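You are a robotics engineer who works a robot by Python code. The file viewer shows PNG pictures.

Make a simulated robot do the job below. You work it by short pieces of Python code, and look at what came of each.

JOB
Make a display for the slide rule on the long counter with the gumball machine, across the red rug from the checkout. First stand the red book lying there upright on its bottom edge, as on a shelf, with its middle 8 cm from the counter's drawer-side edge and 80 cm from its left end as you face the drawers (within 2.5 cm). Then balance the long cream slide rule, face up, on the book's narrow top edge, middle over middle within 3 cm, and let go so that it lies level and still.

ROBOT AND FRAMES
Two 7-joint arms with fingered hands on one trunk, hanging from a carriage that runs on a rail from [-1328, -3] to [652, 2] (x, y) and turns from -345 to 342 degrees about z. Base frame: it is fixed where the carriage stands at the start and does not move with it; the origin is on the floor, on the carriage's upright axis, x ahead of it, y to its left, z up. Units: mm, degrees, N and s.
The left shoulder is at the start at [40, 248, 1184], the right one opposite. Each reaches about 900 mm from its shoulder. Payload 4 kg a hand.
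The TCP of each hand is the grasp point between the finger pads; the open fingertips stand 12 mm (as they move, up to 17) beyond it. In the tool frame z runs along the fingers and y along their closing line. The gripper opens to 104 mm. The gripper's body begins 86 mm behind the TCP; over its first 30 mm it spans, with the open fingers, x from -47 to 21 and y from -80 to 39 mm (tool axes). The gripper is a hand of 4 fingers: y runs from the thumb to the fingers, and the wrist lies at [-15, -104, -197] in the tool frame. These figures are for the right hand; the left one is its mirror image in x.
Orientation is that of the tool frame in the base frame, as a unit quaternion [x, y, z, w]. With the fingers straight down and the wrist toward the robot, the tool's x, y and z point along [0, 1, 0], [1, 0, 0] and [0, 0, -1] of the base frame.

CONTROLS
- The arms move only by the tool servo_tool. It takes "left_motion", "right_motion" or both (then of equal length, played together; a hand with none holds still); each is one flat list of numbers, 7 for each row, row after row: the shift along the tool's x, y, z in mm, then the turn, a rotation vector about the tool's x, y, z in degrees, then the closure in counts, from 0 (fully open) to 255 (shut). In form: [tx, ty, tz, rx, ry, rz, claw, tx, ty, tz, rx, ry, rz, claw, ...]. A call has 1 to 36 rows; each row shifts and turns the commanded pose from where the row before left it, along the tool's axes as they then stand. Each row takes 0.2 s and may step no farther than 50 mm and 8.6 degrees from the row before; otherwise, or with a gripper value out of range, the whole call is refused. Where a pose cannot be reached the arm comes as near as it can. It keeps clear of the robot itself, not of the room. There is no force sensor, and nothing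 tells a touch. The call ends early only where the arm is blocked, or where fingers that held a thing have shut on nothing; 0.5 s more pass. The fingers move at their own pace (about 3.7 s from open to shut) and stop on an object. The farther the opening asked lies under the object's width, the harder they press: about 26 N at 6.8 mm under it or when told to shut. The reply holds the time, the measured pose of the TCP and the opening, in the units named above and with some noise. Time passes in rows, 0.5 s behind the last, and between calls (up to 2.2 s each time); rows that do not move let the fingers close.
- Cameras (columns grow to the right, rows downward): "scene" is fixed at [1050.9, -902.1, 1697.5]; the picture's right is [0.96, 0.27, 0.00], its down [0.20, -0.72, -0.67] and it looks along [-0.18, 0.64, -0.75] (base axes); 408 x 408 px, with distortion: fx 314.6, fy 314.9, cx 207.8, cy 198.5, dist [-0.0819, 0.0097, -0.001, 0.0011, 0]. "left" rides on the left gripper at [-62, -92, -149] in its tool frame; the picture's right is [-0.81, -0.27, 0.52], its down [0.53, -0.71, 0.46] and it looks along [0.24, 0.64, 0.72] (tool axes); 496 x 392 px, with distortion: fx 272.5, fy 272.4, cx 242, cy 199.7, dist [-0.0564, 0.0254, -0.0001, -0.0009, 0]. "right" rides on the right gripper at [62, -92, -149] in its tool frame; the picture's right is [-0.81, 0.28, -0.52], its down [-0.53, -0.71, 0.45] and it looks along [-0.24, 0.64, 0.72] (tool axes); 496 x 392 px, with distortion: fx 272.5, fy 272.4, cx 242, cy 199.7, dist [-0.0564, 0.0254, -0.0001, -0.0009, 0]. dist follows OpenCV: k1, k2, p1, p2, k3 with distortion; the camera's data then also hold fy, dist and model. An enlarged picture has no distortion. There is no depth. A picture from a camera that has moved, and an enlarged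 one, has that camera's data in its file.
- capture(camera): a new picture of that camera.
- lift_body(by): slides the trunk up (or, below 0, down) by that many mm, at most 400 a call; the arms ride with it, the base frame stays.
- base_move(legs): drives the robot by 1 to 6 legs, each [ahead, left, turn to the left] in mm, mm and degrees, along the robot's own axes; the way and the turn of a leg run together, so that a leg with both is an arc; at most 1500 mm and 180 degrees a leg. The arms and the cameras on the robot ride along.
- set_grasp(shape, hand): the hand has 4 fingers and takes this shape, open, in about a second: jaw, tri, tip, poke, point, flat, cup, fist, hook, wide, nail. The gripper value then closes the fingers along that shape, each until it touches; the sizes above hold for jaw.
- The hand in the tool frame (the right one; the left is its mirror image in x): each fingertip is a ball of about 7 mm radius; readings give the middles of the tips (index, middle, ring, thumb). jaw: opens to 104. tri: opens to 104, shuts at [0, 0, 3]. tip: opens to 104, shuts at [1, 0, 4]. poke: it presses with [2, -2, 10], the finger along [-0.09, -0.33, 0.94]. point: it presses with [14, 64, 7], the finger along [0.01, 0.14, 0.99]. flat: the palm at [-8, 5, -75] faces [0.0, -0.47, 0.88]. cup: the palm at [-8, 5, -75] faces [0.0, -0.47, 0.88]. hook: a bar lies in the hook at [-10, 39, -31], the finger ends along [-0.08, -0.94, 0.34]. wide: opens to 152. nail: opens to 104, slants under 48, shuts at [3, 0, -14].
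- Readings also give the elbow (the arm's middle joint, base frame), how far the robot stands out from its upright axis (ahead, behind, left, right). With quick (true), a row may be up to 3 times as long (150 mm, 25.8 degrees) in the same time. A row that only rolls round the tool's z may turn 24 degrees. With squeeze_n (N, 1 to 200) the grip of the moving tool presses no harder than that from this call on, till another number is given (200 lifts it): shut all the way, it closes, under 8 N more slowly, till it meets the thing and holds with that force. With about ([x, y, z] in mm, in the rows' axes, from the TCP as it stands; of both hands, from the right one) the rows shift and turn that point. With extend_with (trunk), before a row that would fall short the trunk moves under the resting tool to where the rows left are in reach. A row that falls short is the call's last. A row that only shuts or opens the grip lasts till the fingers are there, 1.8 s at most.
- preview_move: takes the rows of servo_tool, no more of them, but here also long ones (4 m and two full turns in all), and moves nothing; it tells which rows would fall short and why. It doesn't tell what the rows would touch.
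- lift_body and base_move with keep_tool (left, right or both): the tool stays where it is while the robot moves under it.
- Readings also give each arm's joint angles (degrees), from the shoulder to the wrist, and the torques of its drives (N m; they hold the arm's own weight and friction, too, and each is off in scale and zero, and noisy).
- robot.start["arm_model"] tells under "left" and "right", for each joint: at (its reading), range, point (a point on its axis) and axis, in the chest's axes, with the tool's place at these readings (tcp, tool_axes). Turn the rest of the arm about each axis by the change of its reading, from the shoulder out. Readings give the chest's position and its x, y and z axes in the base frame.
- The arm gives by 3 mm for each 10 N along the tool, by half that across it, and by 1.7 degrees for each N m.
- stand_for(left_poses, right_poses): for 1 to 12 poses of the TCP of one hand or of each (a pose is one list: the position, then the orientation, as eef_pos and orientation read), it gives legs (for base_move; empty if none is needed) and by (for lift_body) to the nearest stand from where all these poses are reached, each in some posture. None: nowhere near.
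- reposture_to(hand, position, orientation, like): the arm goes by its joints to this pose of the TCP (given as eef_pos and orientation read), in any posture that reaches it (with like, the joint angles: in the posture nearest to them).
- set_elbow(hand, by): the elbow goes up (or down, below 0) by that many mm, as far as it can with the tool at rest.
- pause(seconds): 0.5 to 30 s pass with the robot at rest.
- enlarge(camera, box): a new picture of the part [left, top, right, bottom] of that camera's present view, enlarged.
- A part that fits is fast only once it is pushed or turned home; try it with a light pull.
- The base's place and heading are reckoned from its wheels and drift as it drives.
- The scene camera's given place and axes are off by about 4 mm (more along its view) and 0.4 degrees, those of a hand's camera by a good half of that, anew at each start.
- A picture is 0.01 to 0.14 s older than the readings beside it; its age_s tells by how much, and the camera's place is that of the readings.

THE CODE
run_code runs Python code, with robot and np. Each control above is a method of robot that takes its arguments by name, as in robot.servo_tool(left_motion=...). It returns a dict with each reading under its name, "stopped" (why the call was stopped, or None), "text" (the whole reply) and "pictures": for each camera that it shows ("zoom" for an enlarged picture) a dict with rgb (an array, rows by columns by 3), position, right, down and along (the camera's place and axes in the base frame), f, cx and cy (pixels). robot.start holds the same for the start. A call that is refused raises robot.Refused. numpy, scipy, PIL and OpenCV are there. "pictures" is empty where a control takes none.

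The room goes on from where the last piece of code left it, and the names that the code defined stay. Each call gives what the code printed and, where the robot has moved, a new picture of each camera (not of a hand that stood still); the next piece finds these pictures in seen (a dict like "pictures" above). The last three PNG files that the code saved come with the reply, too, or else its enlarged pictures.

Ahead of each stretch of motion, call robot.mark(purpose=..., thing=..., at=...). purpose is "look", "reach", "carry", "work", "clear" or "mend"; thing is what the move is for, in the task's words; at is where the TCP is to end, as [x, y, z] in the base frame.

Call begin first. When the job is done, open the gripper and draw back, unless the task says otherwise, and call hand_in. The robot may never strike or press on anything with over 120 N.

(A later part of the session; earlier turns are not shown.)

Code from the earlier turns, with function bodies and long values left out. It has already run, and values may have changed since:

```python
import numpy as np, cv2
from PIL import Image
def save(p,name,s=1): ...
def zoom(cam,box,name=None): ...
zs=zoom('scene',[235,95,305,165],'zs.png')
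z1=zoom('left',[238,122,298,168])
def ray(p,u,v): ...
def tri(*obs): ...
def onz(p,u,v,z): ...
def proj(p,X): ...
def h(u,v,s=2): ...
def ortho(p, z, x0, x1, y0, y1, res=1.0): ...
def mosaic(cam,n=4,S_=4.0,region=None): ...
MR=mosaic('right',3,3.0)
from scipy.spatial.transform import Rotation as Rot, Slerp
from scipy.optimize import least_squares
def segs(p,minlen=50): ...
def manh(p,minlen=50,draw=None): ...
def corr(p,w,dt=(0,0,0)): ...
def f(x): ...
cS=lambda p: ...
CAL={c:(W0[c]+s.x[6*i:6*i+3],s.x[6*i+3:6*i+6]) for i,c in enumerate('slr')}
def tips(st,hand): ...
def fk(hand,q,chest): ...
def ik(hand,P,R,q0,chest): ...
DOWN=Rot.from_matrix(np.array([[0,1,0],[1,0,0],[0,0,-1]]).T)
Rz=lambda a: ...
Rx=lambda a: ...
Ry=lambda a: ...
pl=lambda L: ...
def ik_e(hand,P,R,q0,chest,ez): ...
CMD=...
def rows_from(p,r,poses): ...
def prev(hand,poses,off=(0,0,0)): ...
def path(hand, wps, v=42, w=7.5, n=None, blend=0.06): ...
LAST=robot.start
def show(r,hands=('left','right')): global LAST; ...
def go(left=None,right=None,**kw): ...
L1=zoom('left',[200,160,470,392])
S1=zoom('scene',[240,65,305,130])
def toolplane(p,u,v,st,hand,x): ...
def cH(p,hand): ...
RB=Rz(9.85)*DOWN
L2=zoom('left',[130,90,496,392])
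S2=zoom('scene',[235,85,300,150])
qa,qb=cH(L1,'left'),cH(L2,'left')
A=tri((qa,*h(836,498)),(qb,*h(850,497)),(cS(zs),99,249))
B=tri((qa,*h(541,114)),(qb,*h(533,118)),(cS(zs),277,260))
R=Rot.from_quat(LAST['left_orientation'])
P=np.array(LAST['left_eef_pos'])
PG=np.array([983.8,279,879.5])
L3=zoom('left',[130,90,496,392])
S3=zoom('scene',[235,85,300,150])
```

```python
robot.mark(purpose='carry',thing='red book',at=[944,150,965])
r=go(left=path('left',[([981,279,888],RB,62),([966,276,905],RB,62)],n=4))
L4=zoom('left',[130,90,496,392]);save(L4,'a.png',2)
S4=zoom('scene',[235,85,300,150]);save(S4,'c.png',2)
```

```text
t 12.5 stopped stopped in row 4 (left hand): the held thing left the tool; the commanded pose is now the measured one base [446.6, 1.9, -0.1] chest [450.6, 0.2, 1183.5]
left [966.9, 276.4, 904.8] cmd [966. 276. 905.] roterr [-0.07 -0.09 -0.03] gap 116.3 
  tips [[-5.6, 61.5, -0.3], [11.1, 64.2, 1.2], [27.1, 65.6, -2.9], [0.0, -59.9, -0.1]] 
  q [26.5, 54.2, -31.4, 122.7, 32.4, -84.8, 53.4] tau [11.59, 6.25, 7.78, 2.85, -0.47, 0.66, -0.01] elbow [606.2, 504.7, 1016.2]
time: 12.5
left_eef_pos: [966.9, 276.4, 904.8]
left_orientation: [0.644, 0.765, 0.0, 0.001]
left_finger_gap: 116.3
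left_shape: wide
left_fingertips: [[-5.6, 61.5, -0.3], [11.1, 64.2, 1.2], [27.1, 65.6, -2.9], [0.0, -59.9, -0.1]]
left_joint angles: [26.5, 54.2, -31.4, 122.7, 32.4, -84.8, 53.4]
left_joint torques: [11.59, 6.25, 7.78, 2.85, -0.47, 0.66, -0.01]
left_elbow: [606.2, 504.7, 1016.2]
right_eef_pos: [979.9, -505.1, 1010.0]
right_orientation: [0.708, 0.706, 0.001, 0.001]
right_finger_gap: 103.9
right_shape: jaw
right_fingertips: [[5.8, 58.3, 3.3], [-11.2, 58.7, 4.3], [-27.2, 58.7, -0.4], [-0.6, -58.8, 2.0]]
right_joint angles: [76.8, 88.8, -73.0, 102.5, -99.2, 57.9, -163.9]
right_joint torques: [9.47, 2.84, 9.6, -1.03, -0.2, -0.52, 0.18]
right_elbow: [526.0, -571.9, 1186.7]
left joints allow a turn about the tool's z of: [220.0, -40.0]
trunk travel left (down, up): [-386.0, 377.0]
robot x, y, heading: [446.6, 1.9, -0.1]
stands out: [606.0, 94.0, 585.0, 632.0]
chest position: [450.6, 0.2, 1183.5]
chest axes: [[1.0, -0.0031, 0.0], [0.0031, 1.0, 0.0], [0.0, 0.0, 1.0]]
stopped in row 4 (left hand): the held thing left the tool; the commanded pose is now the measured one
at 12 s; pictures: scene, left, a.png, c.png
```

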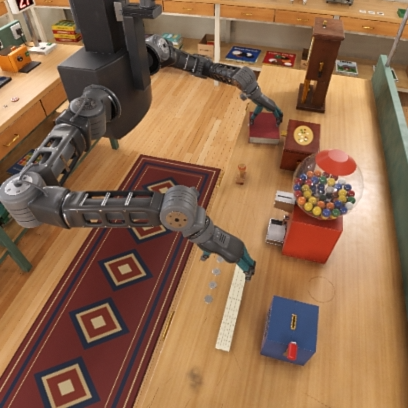

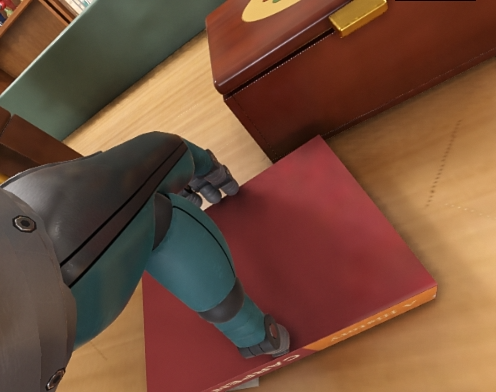

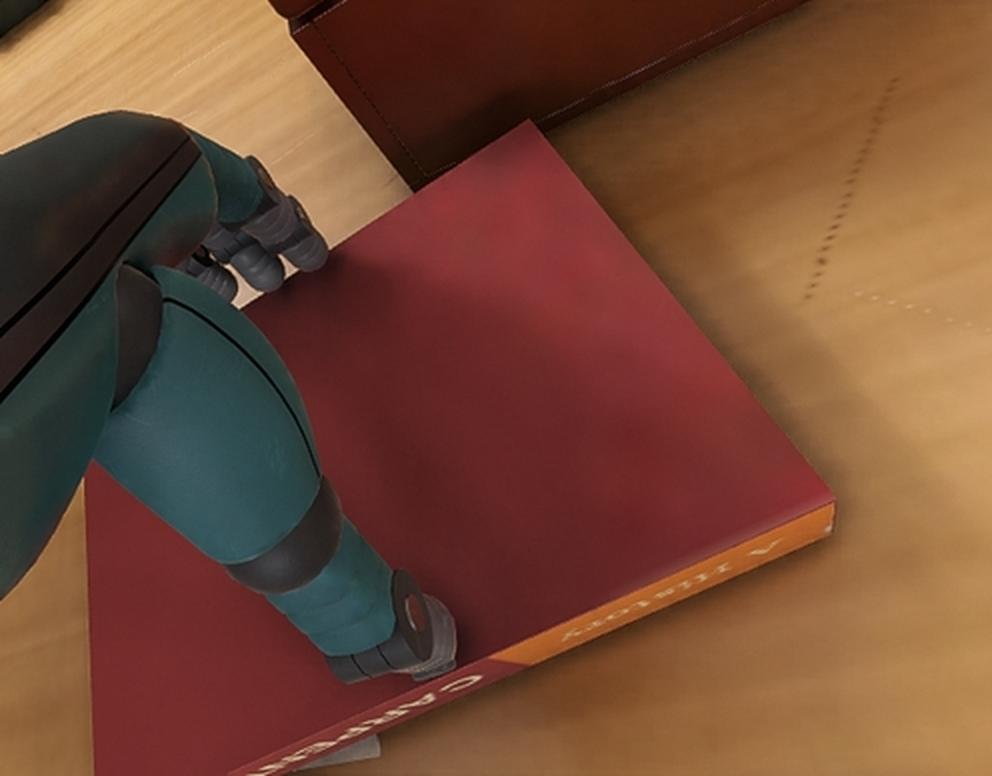

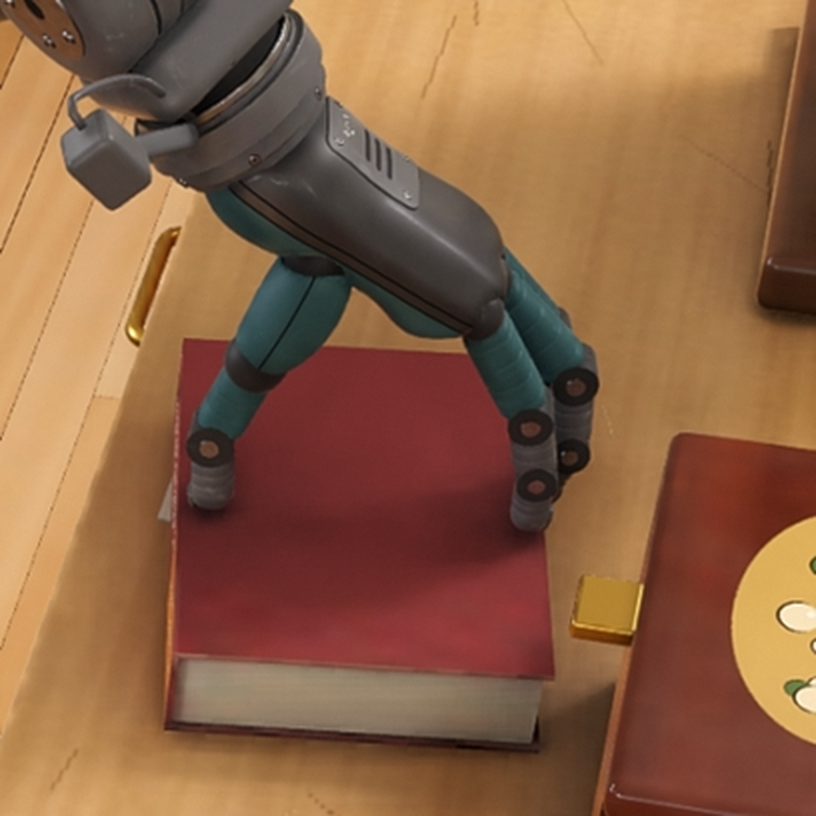

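```python
CMD['left'][0]=np.array(LAST['left_eef_pos'],float)
stG=dict(left_eef_pos=[983.4,278.8,879.1],left_orientation=(Ry(.32)*RB).as_quat())
print('grip')
for n,(u,v,x) in dict(ttip=(200,525,0),tIP=(228,483,-8),tMCP=(292,412,0),iDIP=(612,536,-15),iPIP=(596,481,-17),iMCP=(528,387,-12)).items():
    print(n,toolplane(cS(S3),*h(u,v),stG,'left',x))
print('now')
for n,(u,v,x) in dict(ttip=(211,489,0),tIP=(208,448,-8),tMCP=(252,368,0),itip=(531,512,-5.6),iDIP=(537,487,-15),iPIP=(530,429,-17),iMCP=(484,318,-12)).items():
    print(n,toolplane(cS(S4),*h(u,v),LAST,'left',x))
print('card',onz(cS(S2),*h(179,523),859.5),onz(cS(S4),*h(158,519),859.5),onz(cH(L4,'left'),*h(381,757),858))
print('book',[onz(cS(S4),*h(*q),893.3) for q in [(176,654),(555,677),(183,339)]])
print('book bottom',[onz(cS(S4),*h(*q),859.3) for q in [(164,729),(540,751)]])
print('before',[onz(cS(S2),*h(*q),893.3) for q in [(215,660),(596,683),(217,345)]],[onz(cS(S2),*h(*q),859.3) for q in [(203,736),(578,757)]])
L5=zoom('left',[190,330,290,392]);save(L5,'a.png',2)
S5=zoom('scene',[240,108,275,143]);save(S5,'c.png',2)
```

```text
grip
ttip [  0. -71.  -6.]
tIP [ -8.  -63.5 -29.7]
tMCP [  0.  -44.  -54.9]
iDIP [-15.   71.5 -22.1]
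iPIP [-17.   61.6 -45.5]
iMCP [-12.   33.2 -77.9]
now
ttip [  0.  -51.9   4.2]
tIP [ -8. -55. -18.]
tMCP [  0.  -42.6 -45.8]
itip [-5.6 60.4  2.8]
iDIP [-15.   59.4 -13.9]
iPIP [-17.   53.  -38.3]
iMCP [-12.   31.8 -77.1]
card [901.489 303.277 859.5  ] [893.51  303.718 859.5  ] [891.624 306.294 858.   ]
book [array([920.464, 178.928, 893.3  ]), array([1047.019,  200.314,  893.3  ]), array([887.067, 371.416, 893.3  ])]
book bottom [array([919.012, 181.165, 859.3  ]), array([1047.072,  203.579,  859.3  ])]
before [array([933.935, 179.131, 893.3  ]), array([1060.822,  200.657,  893.3  ]), array([900.122, 370.768, 893.3  ])] [array([932.852, 180.896, 859.3  ]), array([1060.162,  203.73 ,  859.3  ])]
at 12 s; pictures: a.png, c.png
```

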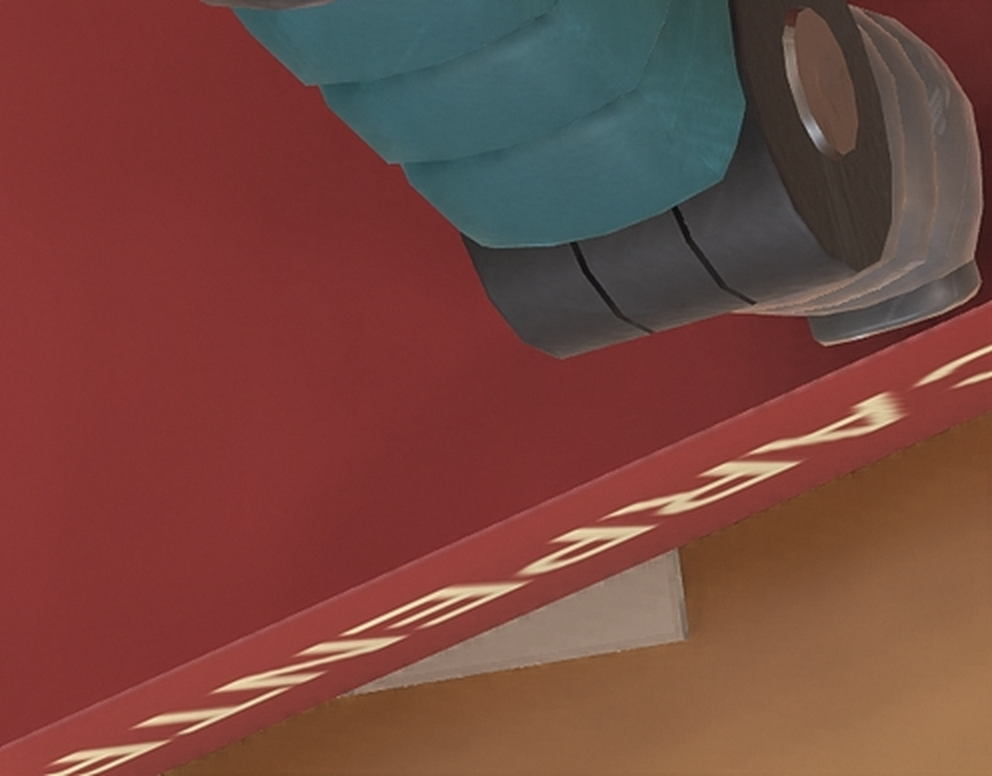

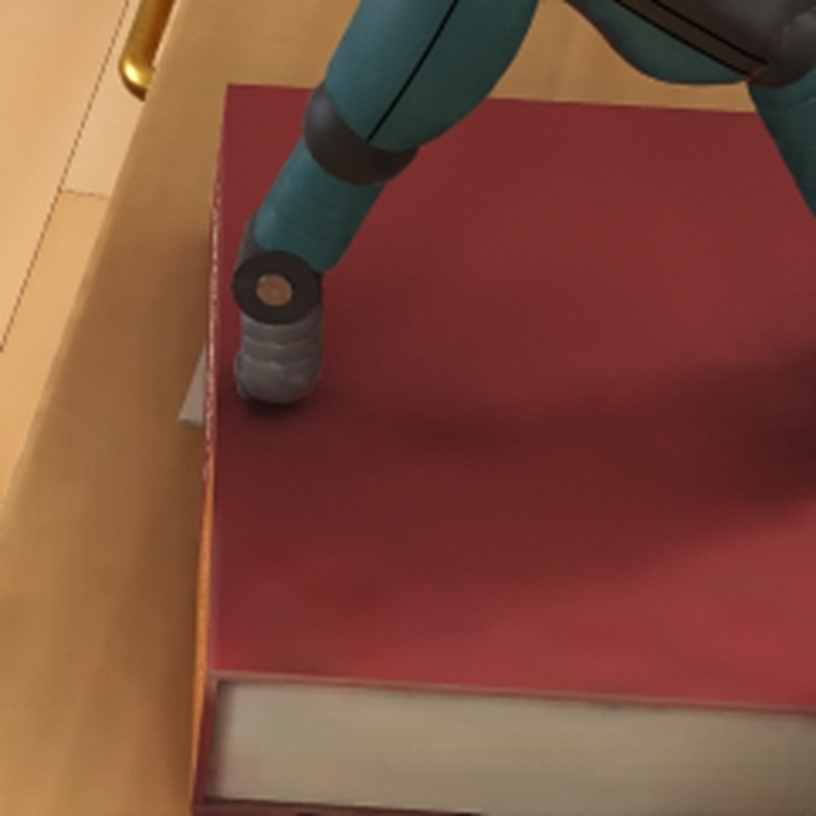

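```python
outs=[]
for p in (S1,S2,S3,S4):
    q=cS(p);c=proj(q,[900,335,860])[0].round().astype(int)
    x0,y0=c[0]-30,min(c[1]-45,408-90)
    crop=cv2.resize(p['rgb'][y0:y0+90,x0:x0+60],None,fx=6,fy=6,interpolation=cv2.INTER_CUBIC)
    for X,col in ((901.4,(0,255,0)),(905.4,(0,255,255))):
        for Y in range(303,410,15):
            uv=(proj(q,[X,Y,859.5])[0]-[x0,y0]+.5)*6-.5;cv2.circle(crop,tuple(uv.round().astype(int)),1,col,-1)
    outs.append(crop)
Image.fromarray(np.hstack(outs)).save('a.png')
ims=[ortho(cH(p,'left') if p is not z1 else corr(z1,*CAL['l']),858.5,870,960,280,420,0.25) for p in (z1,L2,L3,L5)]
Image.fromarray(np.vstack([np.hstack(ims[:2]),np.hstack(ims[2:])])).save('b.png')
```

```text
at 12 s; pictures: a.png, b.png
```

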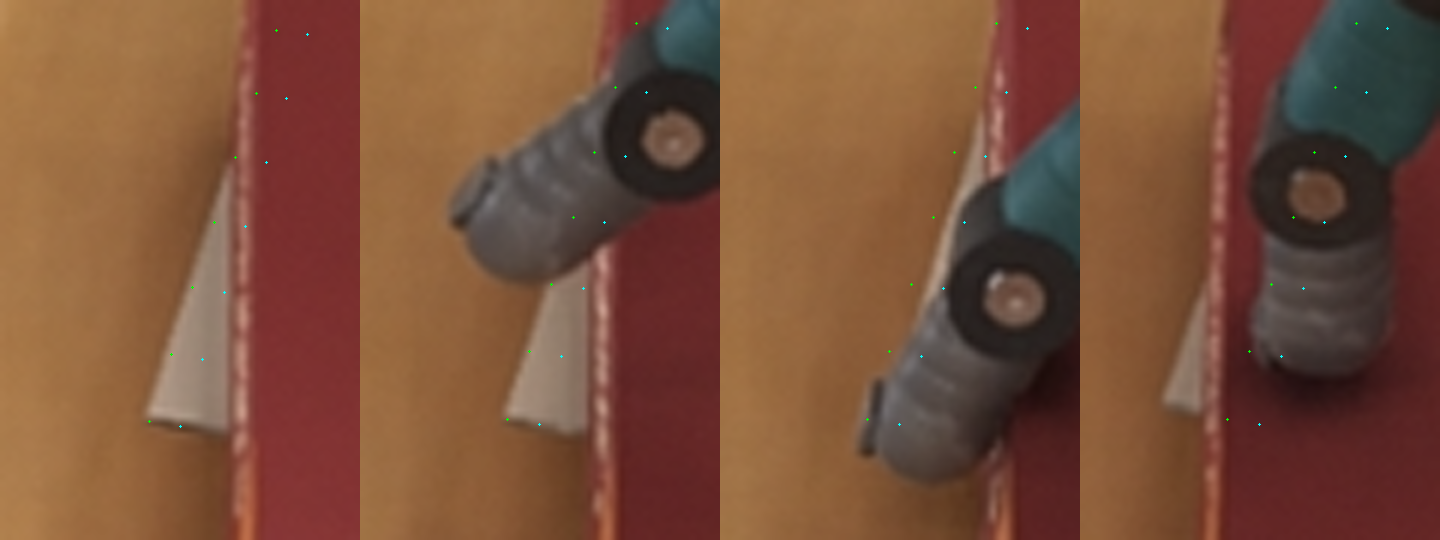

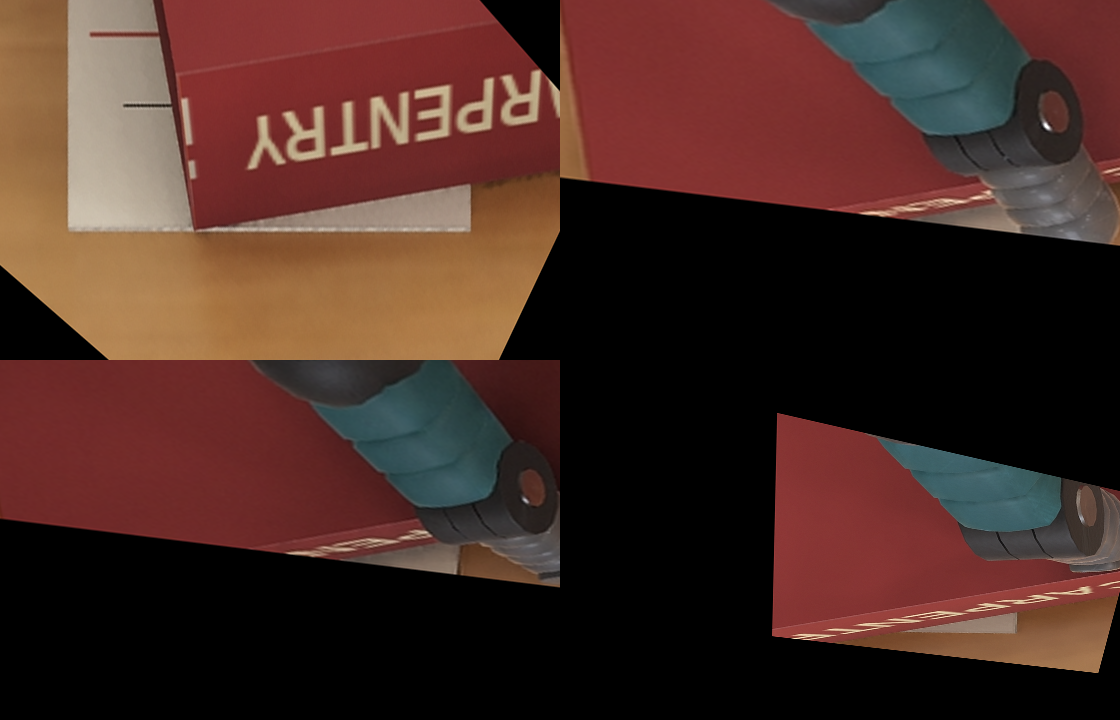

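```python
q=cH(L4,'left');A=onz(q,*h(835,499),891);B=onz(q,*h(529,119),891);u=(B-A)/np.linalg.norm(B-A);v=np.array([-u[1],u[0],0])
C0=(A+B)/2+97*v;print(A,B,C0,np.degrees(np.arctan2(u[1],u[0])))
print('edge highlight',onz(corr(z1,*CAL['l']),*h(700,592),857.5),onz(corr(MR,*CAL['r']),300,411,857.5))
def HP(yaw,pitch): return Rz(yaw)*Ry(-pitch)*DOWN
C1=np.array([886.5,282,875]);u1=Rz(-18).apply([1,0,0]);v1=Rz(-18).apply([0,1,0]);ez=np.array([0,0,1.])
plan=[(C0-10*v-13*ez,RB),(C1-10*v1+3*ez,HP(-18,0)),(C1-10*v1-10*u1+25*ez,HP(-18,12)),(C1-10*v1-45*u1+25*ez,HP(-18,35)),(C1-10*v1-65*u1+15*ez,HP(-18,60)),(C1-10*v1-65*u1,HP(-18,90)),(C1-10*v1-42*u1,HP(-18,90)),
 ([860,270,895],HP(-15,90)),([890,210,950],Rz(-8)*Rx(-45)*HP(0,90)),([902,148,968],Rx(-90)*HP(0,90)),([800,170,980],Rx(-90)*HP(0,90))]
print(prev('left',plan))
for ch in ([450.5,0,1183.5],[450.5,0,1233.5]):
    ch=np.array(ch);q=np.array(LAST['left_joint angles']);p0,r0,_=fk('left',q,ch)
    for P,R in plan:
        sl=Slerp([0,1],Rot.concatenate([r0,R]))
        for t in np.linspace(0,1,6)[1:]: q,e=ik('left',p0+(np.array(P)-p0)*t,sl(t),q,ch)
        p0,r0=np.array(P,float),R
        print(np.round(P),q.round(0),round(e,1),'elbow',fk('left',q,ch)[2][3].round(0),'wrist',fk('left',q,ch)[2][5].round(0))
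```

```text
[918.139 182.252 891.   ] [1047.113  203.748  891.   ] [966.679 288.68  891.   ] 9.462337508510524
edge highlight [864.078 342.584 857.5  ] [873.337 129.832 857.5  ]
every row is in reach
left fingertips at the last pose, as now bent (base frame): [[799.0, 232.0, 985.0], [800.0, 234.0, 968.0], [796.0, 236.0, 952.0], [799.0, 110.0, 979.0]]
[968. 279. 878.] [ 25.  54. -33. 121.  30. -81.  53.] 0.0 elbow [ 599.  500. 1008.] wrist [ 863.  276. 1075.]
[883. 272. 878.] [ 10.  77. -27. 133.  48. -56.  37.] 0.0 elbow [ 533.  561. 1102.] wrist [ 789.  319. 1075.]
[874. 276. 900.] [  5.  95. -30. 140.  27. -36.  64.] 0.0 elbow [ 516.  573. 1199.] wrist [ 742.  334. 1071.]
[841. 286. 900.] [  6. 104. -57. 142. -58. -40. 133.] 7.4 elbow [ 501.  570. 1237.] wrist [660. 367. 996.]
[822. 293. 890.] [ -0.  92. -67. 131. -94. -67. 147.] 0.0 elbow [ 503.  574. 1168.] wrist [614. 376. 898.]
[822. 293. 875.] [   1.   70.  -68.  106. -117.  -91.  155.] 0.0 elbow [ 504.  543. 1045.] wrist [639. 368. 771.]
[843. 285. 875.] [   3.   68.  -67.  105. -117.  -88.  155.] 0.0 elbow [ 510.  538. 1036.] wrist [660. 361. 771.]
[860 270 895] [   4.   67.  -65.  109. -113.  -85.  150.] 0.0 elbow [ 514.  536. 1033.] wrist [673. 336. 791.]
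[890 210 950] [  4.  49. -60. 122. -89. -89. 153.] 0.0 elbow [522. 475. 952.] wrist [686. 175. 866.]
[902 148 968] [  5.  21. -55. 123. -76. -98. 162.] 0.0 elbow [534. 343. 875.] wrist [705.  44. 953.]
[800 170 980] [  -6.   30.  -63.  137.  -87. -105.  162.] 0.0 elbow [474. 385. 888.] wrist [603.  66. 965.]
[968. 279. 878.] [ 21.  53. -35. 117.  25. -75.  55.] 0.0 elbow [ 589.  496. 1045.] wrist [ 863.  276. 1075.]
[883. 272. 878.] [  9.  74. -33. 129.  41. -52.  38.] 0.0 elbow [ 533.  555. 1133.] wrist [ 789.  319. 1075.]
[874. 276. 900.] [ -2.  87. -30. 136.  19. -36.  63.] 0.0 elbow [ 516.  572. 1201.] wrist [ 742.  334. 1071.]
[841. 286. 900.] [ -4.  96. -51. 137. -62. -43. 130.] 0.0 elbow [ 511.  573. 1244.] wrist [ 656.  362. 1002.]
[822. 293. 890.] [-10.  84. -58. 123. -99. -66. 148.] 0.0 elbow [ 495.  568. 1169.] wrist [614. 376. 898.]
[822. 293. 875.] [  -6.   61.  -60.   95. -123.  -90.  160.] 0.0 elbow [ 488.  519. 1052.] wrist [639. 368. 771.]
[843. 285. 875.] [  -3.   59.  -59.   94. -123.  -87.  160.] 0.0 elbow [ 495.  513. 1043.] wrist [660. 361. 771.]
[860 270 895] [  -3.   58.  -58.   99. -120.  -84.  155.] 0.0 elbow [ 497.  511. 1041.] wrist [673. 336. 791.]
[890 210 950] [ -4.  42. -53. 113. -97. -84. 159.] 0.0 elbow [493. 449. 976.] wrist [686. 175. 866.]
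[902 148 968] [ -3.  18. -51. 117. -81. -91. 169.] 0.0 elbow [495. 325. 917.] wrist [705.  44. 953.]
[800 170 980] [-15.  26. -56. 130. -90. -97. 170.] 1.8 elbow [427. 369. 938.] wrist [603.  65. 967.]
at 12 s; pictures: scene
```

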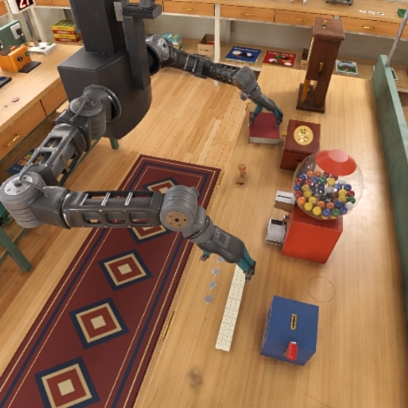

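```python
robot.mark(purpose='mend',thing='red book',at=[968,279,877])
RB=HP(9.6,0);P0=CMD['left'][0].copy();PG=np.array([967.5,278.7,877.])
r=go(left=[(P0,CMD['left'][1],8)]+[(p,R,8) for p,R,c in path('left',[(PG,RB,8)],n=3)]+[(PG,RB,56)])
if not r['stopped'] and r['left_finger_gap']>127:
    robot.mark(purpose='work',thing='red book',at=[897,274,877])
    r=go(left=path('left',[([897,274,877],HP(-14,0),56)],n=9))
L6=zoom('left',[60,90,496,392]);save(L6,'a.png',2)
S6=zoom('scene',[220,85,290,155]);save(S6,'c.png',2)
```

```text
t 15.2 stopped None base [446.5, 1.9, -0.1] chest [450.2, 0.2, 1183.5]
left [964.3, 278.2, 876.3] cmd [967.5 278.7 877. ] roterr [-0.09  0.07  0.22] gap 135.1 
  tips [[-6.6, 73.4, -7.2], [10.7, 73.0, -4.6], [27.7, 72.0, -7.8], [-1.2, -75.3, -8.4]] 
  q [23.7, 54.2, -32.4, 121.2, 30.0, -81.1, 53.8] tau [10.4, 7.14, 7.46, 2.79, -0.74, 0.78, 0.03] elbow [599.4, 503.1, 1008.7]
t 17.4 stopped None base [446.6, 1.9, -0.1] chest [450.8, 0.2, 1183.5]
left [896.2, 274.1, 876.5] cmd [897. 274. 877.] roterr [-0.23  0.11 -0.13] gap 131.3 
  tips [[-5.9, 71.1, -6.0], [10.9, 71.4, -3.9], [27.0, 69.6, -5.8], [-1.2, -72.8, -6.7]] 
  q [11.0, 72.7, -26.4, 131.9, 45.3, -60.4, 39.4] tau [8.7, 8.56, 7.34, 2.51, -0.03, 0.43, -0.07] elbow [540.7, 553.7, 1083.8]
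at 17 s; pictures: scene, left, a.png, c.png
```

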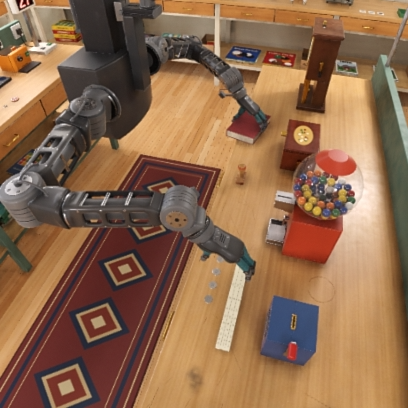

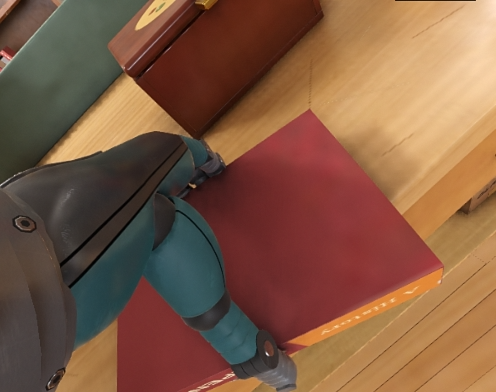

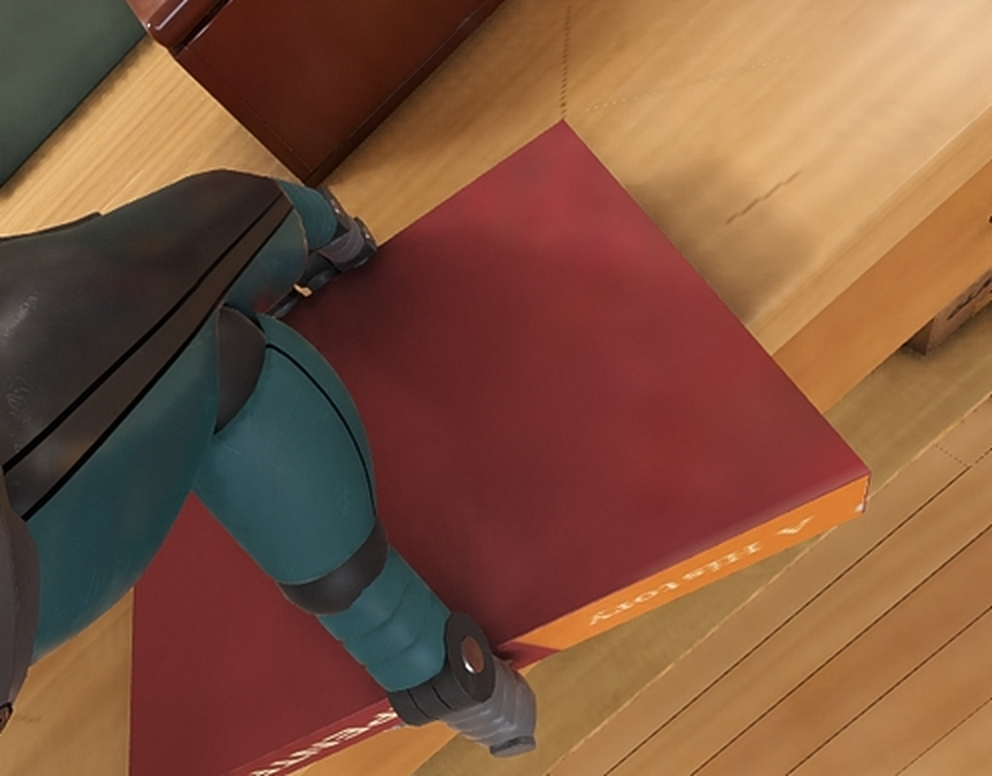

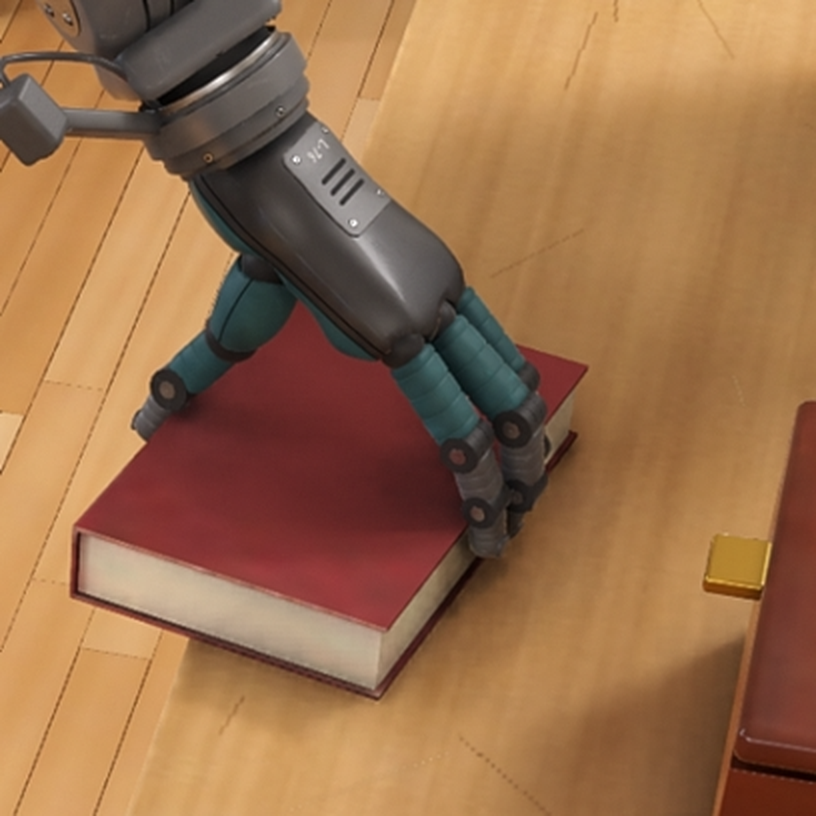

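```python
q=cH(L6,'left');A=onz(q,*h(870,473),891);B=onz(q,*h(562,120),891);u=(B-A)/np.linalg.norm(B-A);v=np.array([-u[1],u[0],0])
C0=(A+B)/2+97*v;print(A,B,C0,np.degrees(np.arctan2(u[1],u[0])))
print('scene top',[onz(cS(S6),*h(*p),893.3) for p in [(74,526),(388,630),(589,365)]],'bot',[onz(cS(S6),*h(*p),859.3) for p in [(70,596),(379,699),(577,437)]])
print('edge',onz(q,*h(748,325),857.5),onz(q,*h(990,115),857.5),onz(cS(S6),*h(189,640),859.3))
full=cH(seen['left'],'left')
im=ortho(full,859,800,1050,150,520,0.4).copy()
def o2(X,Y): return (int((520-Y)/.4),int((1050-X)/.4))
cv2.rectangle(im,o2(901,303),o2(965,403),(0,255,0),1);cv2.line(im,o2(864,150),o2(864,520),(0,0,255),1)
Image.fromarray(im).save('a.png')
```

```text
[814.959 203.727 891.   ] [941.732 172.013 891.   ] [901.886 281.97  891.   ] -14.044976347023523
scene top [array([815.841, 202.837, 893.3  ]), array([941.065, 170.952, 893.3  ]), array([987.811, 361.29 , 893.3  ])] bot [array([815.084, 205.132, 859.3  ]), array([940.696, 174.092, 859.3  ]), array([987.812, 362.034, 859.3  ])]
edge [864.621 182.946 857.5  ] [863.214 100.23  857.5  ] [864.972 190.328 859.3  ]
at 17 s; pictures: a.png
```

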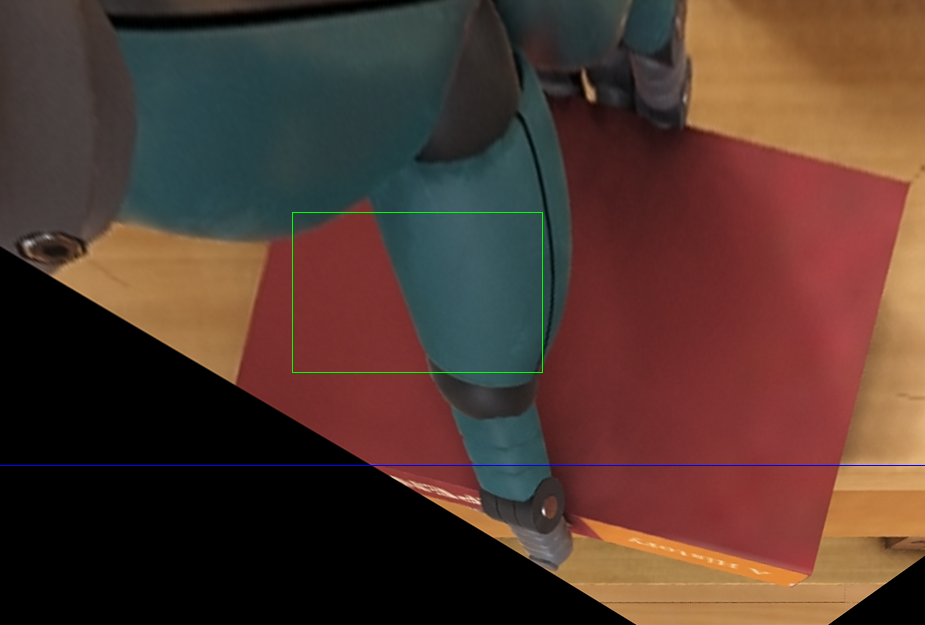

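```python
robot.mark(purpose='work',thing='red book',at=[881,273.5,877])
PE=np.array([881,273.5,877.])
r=go(left=path('left',[(PE,HP(-18,0),56)],n=3)+[(PE,HP(-18,0),8)])
L7=zoom('left',[60,90,496,392]);save(L7,'a.png',2)
S7=zoom('scene',[220,85,290,155]);save(S7,'c.png',2)
C1=np.array([886.5,281,875.])
W=lambda uu,zz:C1-10*v1+uu*u1+zz*ez
ps=path('left',[(W(-8,22),HP(-18,10),8),(W(-30,20),HP(-18,35),40),(W(-52,10),HP(-18,65),80),(W(-50,0),HP(-18,90),135)],w=6.5)
print(len(ps),robot.preview_move(left_motion=rows_from(CMD['left'][0],CMD['left'][1],ps))['text'])
```

```text
t 19.4 stopped None base [446.5, 1.9, -0.1] chest [450.5, 0.2, 1183.5]
left [880.1, 273.1, 876.4] cmd [881.  273.5 877. ] roterr [0.   0.   0.02] gap 148.9 
  tips [[-5.6, 79.9, -13.7], [11.4, 79.6, -11.2], [28.1, 81.7, -15.0], [-0.3, -81.6, -12.7]] 
  q [8.1, 77.4, -25.5, 133.9, 47.4, -55.7, 37.9] tau [7.27, 9.68, 7.53, 2.42, -0.23, 0.8, 0.02] elbow [530.9, 560.7, 1105.5]
16 every row is in reach
left fingertips at the last pose, as now bent (base frame): [[820.0, 285.0, 954.0], [828.0, 301.0, 954.0], [829.0, 318.0, 956.0], [823.0, 291.0, 792.0]]
at 19 s; pictures: scene, left, a.png, c.png
```

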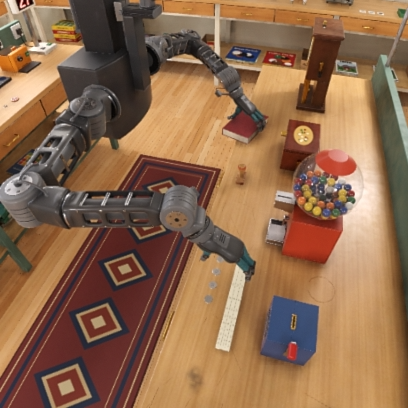

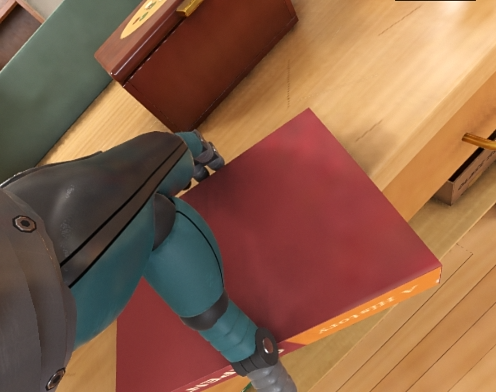

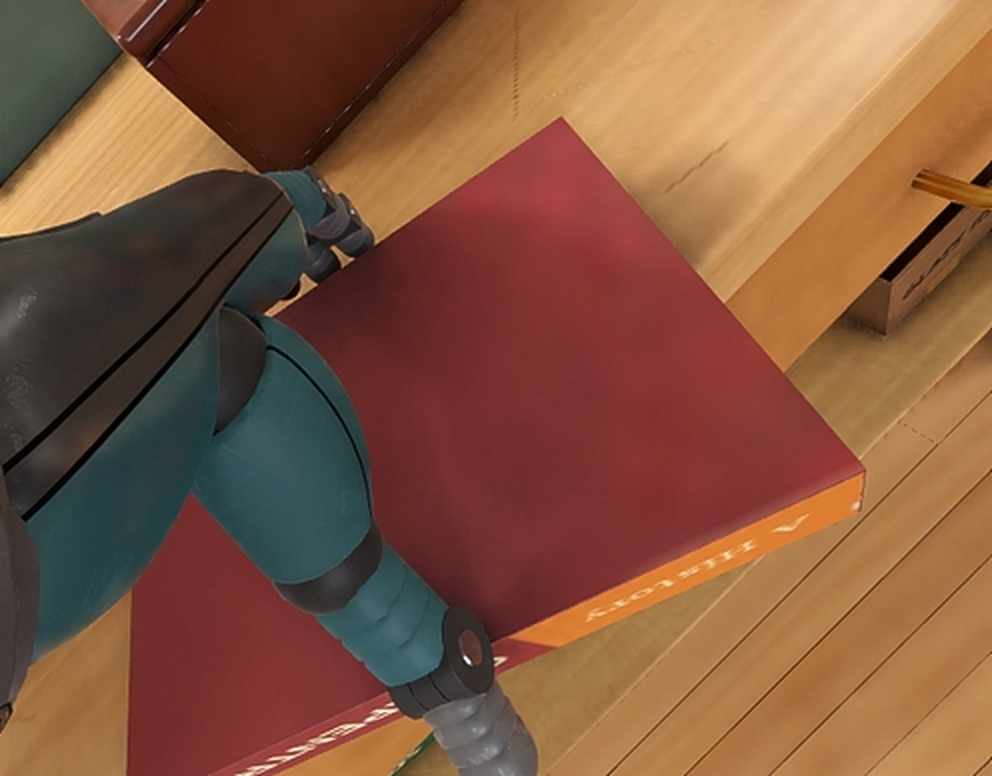

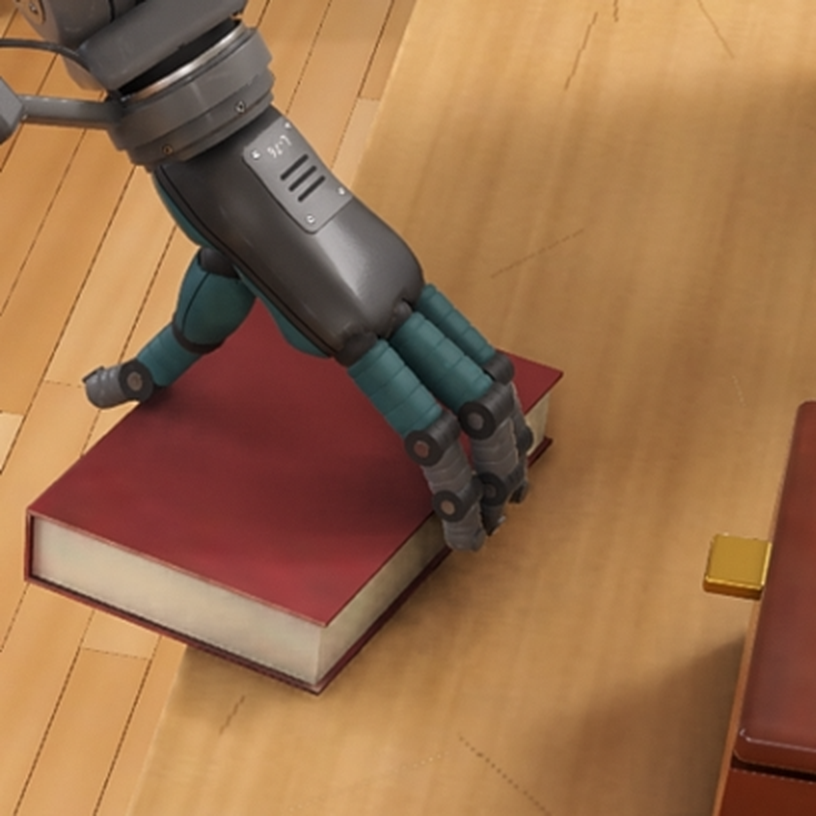

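```python
q=cH(L7,'left');A=onz(q,*h(866,469),891);B=onz(q,*h(561,117),891);u=(B-A)/np.linalg.norm(B-A);v=np.array([-u[1],u[0],0])
C0=(A+B)/2+97*v;print(C0,np.degrees(np.arctan2(u[1],u[0])))
C1=np.array([C0[0],C0[1],875.])
ps=path('left',[(W(-6,26),HP(-18,8),8),(W(-30,22),HP(-18,35),35),(W(-54,10),HP(-18,65),75),(W(-50,0),HP(-18,90),135)],w=6.5,v=30,blend=.04)
HW={150:np.array([[-83,-13.6],[-65,-27],[-45,-53],[82,-14],[76,-28],[63,-50],[11,-70]]),104:np.array([[-59.5,2],[-55,-19],[-43,-47],[58,3],[55,-14],[48,-38],[11,-70]]),60:np.array([[-37,8],[-38,-14],[-34,-45],[37,8],[40,-9],[40,-35],[11,-70]])}
rad=np.array([7,9,13,7,8,10,0]);cl=[]
for P,R,c in ps:
    g=152*(1-c/255);pts=np.array([[np.interp(g,[60,104,150],[HW[k][i,j] for k in (60,104,150)]) for j in (0,1)] for i in range(7)])
    X=P+R.apply(np.c_[np.zeros(7),pts])-C1;uu=X@u1;zz=X[:,2]
    d=np.hypot(np.maximum(abs(uu)-65,0),np.maximum(abs(zz+1)-17,0))-rad;cl.append(d.min().round(1))
print(cl)
if min(cl)>1.5:
    robot.mark(purpose='reach',thing='red book',at=[float(x) for x in W(-40,0)])
    r=go(left=ps)
    L8=zoom('left',[60,50,496,392]);save(L8,'a.png',2)
    S8=zoom('scene',[200,85,280,165]);save(S8,'c.png',2)
```

```text
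[887.149 282.147 891.   ] -18.136182970771795
[np.float64(5.8), np.float64(14.2), np.float64(15.0), np.float64(13.1), np.float64(14.5), np.float64(18.1), np.float64(20.4), np.float64(20.2), np.float64(20.7), np.float64(22.1), np.float64(23.1), np.float64(20.3), np.float64(17.1), np.float64(15.4), np.float64(15.4), np.float64(15.5)]
t 23.0 stopped None base [446.5, 1.9, -0.1] chest [450.5, 0.2, 1183.5]
left [834.0, 286.7, 873.4] cmd [836.5 288.1 875. ] roterr [ 0.32 -0.17  0.05] gap 65.9 
  tips [[-5.8, 39.3, 4.0], [10.1, 41.5, 3.4], [27.2, 43.9, -0.1], [0.0, -37.4, 2.9]] 
  q [5.1, 68.9, -71.0, 105.3, -116.1, -90.3, 154.3] tau [5.4, 9.83, 4.1, 3.05, -0.34, -0.78, -0.05] elbow [514.2, 539.9, 1044.7]
at 23 s; pictures: scene, left, a.png, c.png
```

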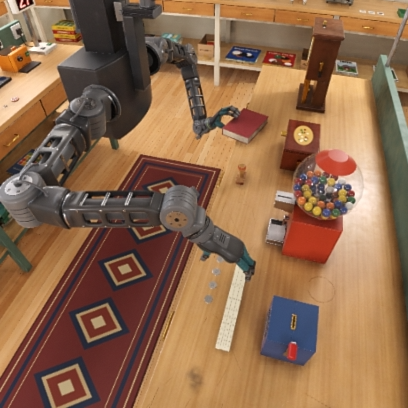

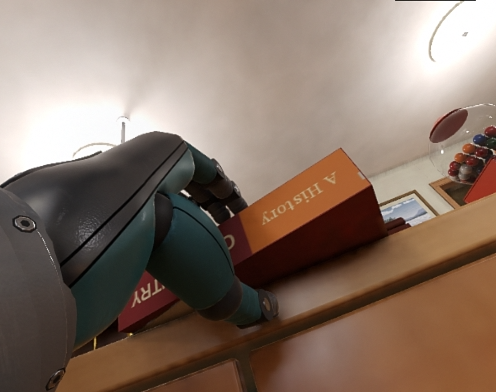

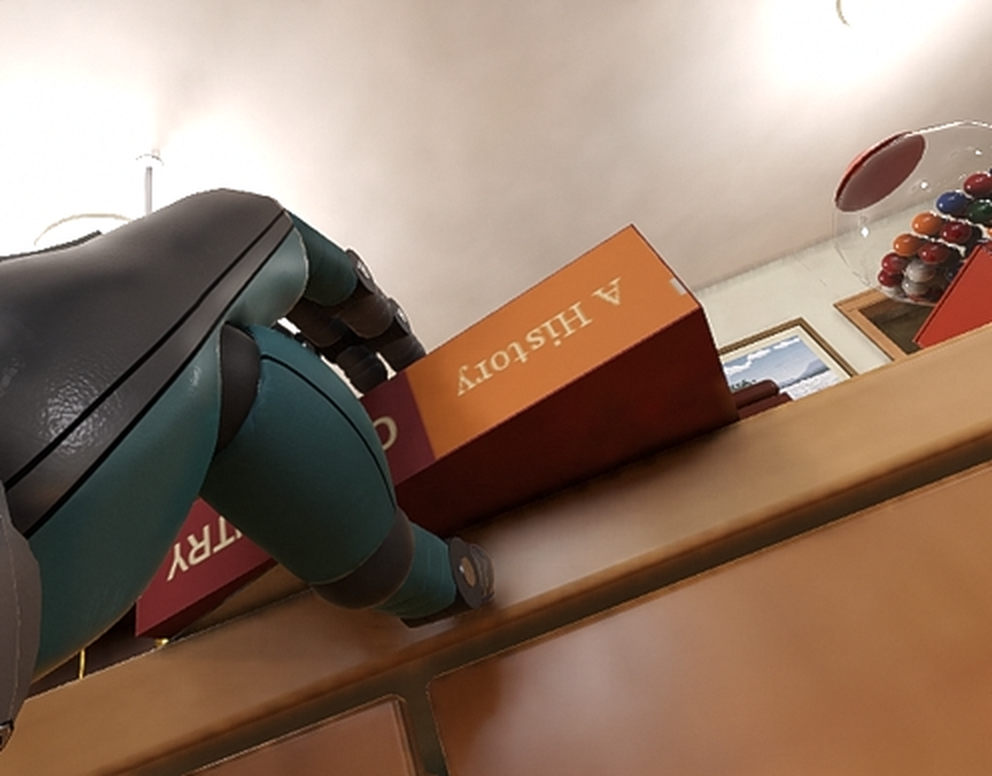

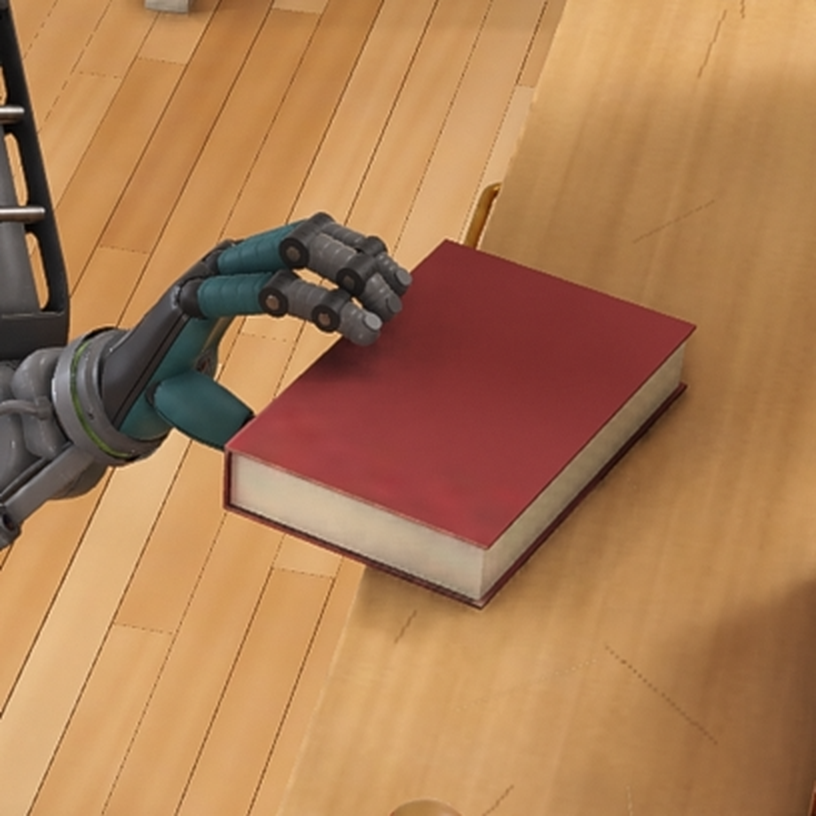

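```python
q=cH(L8,'left')
def T(X,hand='left'): return Rot.from_quat(LAST[hand+'_orientation']).inv().apply(np.array(X)-np.array(LAST[hand+'_eef_pos']))
for n,a,b in (('top',(632,224),(226,449)),('bot',(701,305),(223,511)),('edge',(738,421),(364,566))):
    X,e=tri((q,*h(*a)),(cS(S8),*h(*b)));print(n,X,e,T(X))
BW,BH,BT=130.,194.,33.8
def bookfit(ob,C,R,sd=(30,30,30),sr=20):
    # book frame: x spine->fore-edge, y head->foot, z front cover->back cover
    def f(x):
        Rr=Rot.from_rotvec(x[3:])*R;r=list(x[:3]/np.array(sd))+list(np.degrees(x[3:])/sr)
        for p,uv,c in ob: r+=list((proj(p,C+x[:3]+Rr.apply(np.array(c)*[BW/2,BH/2,BT/2]))[0]-uv)/p['f']/0.002)
        return r
    s=least_squares(f,np.zeros(6),x_scale=[1,1,1,.01,.01,.01]);return C+s.x[:3],Rot.from_rotvec(s.x[3:])*R,np.round(s.fun[6:],1)
Cb,Rb,e=bookfit([(q,h(632,224),(-1,-1,1)),(q,h(701,305),(-1,-1,-1)),(q,h(136,636),(-1,1,-1))],C1,Rz(-18.1),sr=.3);print(Cb,Rb.as_euler('xyz',degrees=True),e,T(Cb))
z=zoom('left',[100,280,200,360]);im=np.clip((z['rgb']/255.)**.6*255,0,255).astype(np.uint8);Image.fromarray(im).resize((992,776)).save('a.png')
```

```text
top [795.6 209.4 892.9] [1.6, 1.6] [-85.247  20.045 -12.695]
bot [795.6 209.4 860.5] [1.7, 1.7] [-85.45  -12.354 -12.728]
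edge [863.8 188.4 859.2] [1.2, 1.2] [-84.423 -13.735  58.623]
[888.427 281.726 880.026] [  0.303   0.101 -17.807] [-1.2 -0.6  0.7  0.3  0.4  0.2] [12.078  6.496 53.318]
at 23 s; pictures: a.png
```

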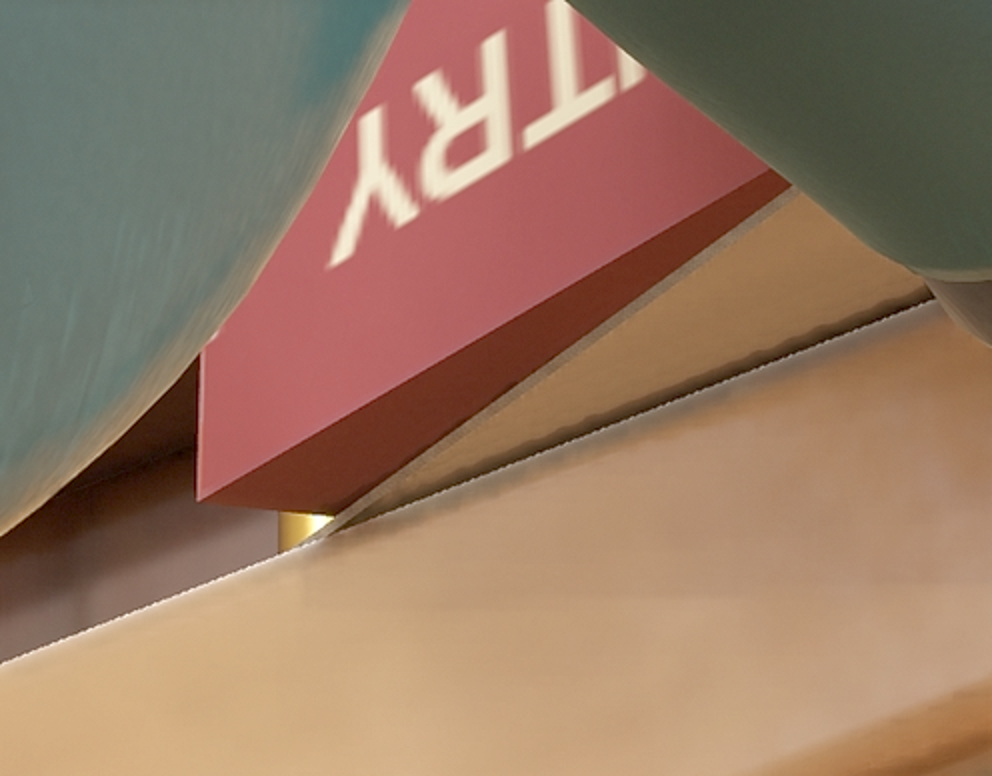

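```python
zq=cH(z,'left')
zb=Cb[2]-BT/2
for zz in (zb-0.5,):
    a=onz(zq,*h(300,547),zz);b=onz(zq,*h(793,189),zz);print(a,b,np.degrees(np.arctan2((a-b)[0],(a-b)[1])))
    print('counter edge',onz(zq,*h(0,664),zz-1.8),onz(zq,*h(930,300),zz-1.8),'book corner',onz(zq,*h(198,501),zb))
Image.fromarray(np.clip((ortho(q,zb,780,900,180,430,0.3)/255.)**.6*255,0,255).astype(np.uint8)).save('a.png')
print('card initial',[onz(corr(z1,*CAL['l']),*h(*p),859.3) for p in [(846,240),(226,665),(91,387),(156,435),(240,474)]])
```

```text
[868.519 393.256 862.626] [841.615 339.406 862.626] 26.547121334808235
counter edge [863.929 415.417 860.826] [864.403 338.392 860.826] book corner [854.728 393.147 863.126]
card initial [array([901.432, 302.635, 859.3  ]), array([901.73 , 402.741, 859.3  ]), array([967.68 , 403.019, 859.3  ]), array([950.249, 397.433, 859.3  ]), array([932.711, 389.046, 859.3  ])]
at 23 s; pictures: a.png
```

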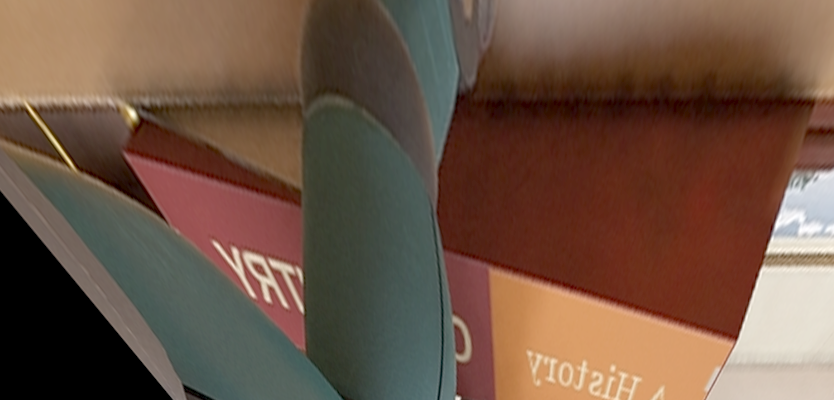

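```python
PP=W(-37.5,2);RP=HP(-18,90)
r=go(left=path('left',[(PP,RP,165)],n=2)+[(PP,RP,255),(PP,RP,255)])
L9=zoom('left',[60,50,496,392]);save(L9,'a.png',2)
S9=zoom('scene',[200,85,280,165]);save(S9,'c.png',2)
```

```text
t 25.5 stopped None base [446.6, 1.9, -0.1] chest [450.6, 0.2, 1183.5]
left [847.0, 285.8, 876.6] cmd [848.4 284.2 877. ] roterr [ 0.37 -0.23 -0.24] gap 25.8 
  tips [[-6.1, 21.0, 3.9], [10.7, 22.2, 2.8], [27.9, 20.9, -0.3], [0.4, -21.5, 3.3]] 
  q [6.2, 68.2, -70.4, 105.0, -115.6, -88.7, 154.4] tau [4.87, 10.22, 4.34, 3.26, -0.07, -0.6, 0.06] elbow [516.6, 540.6, 1039.3]
at 26 s; pictures: scene, left, a.png, c.png
```

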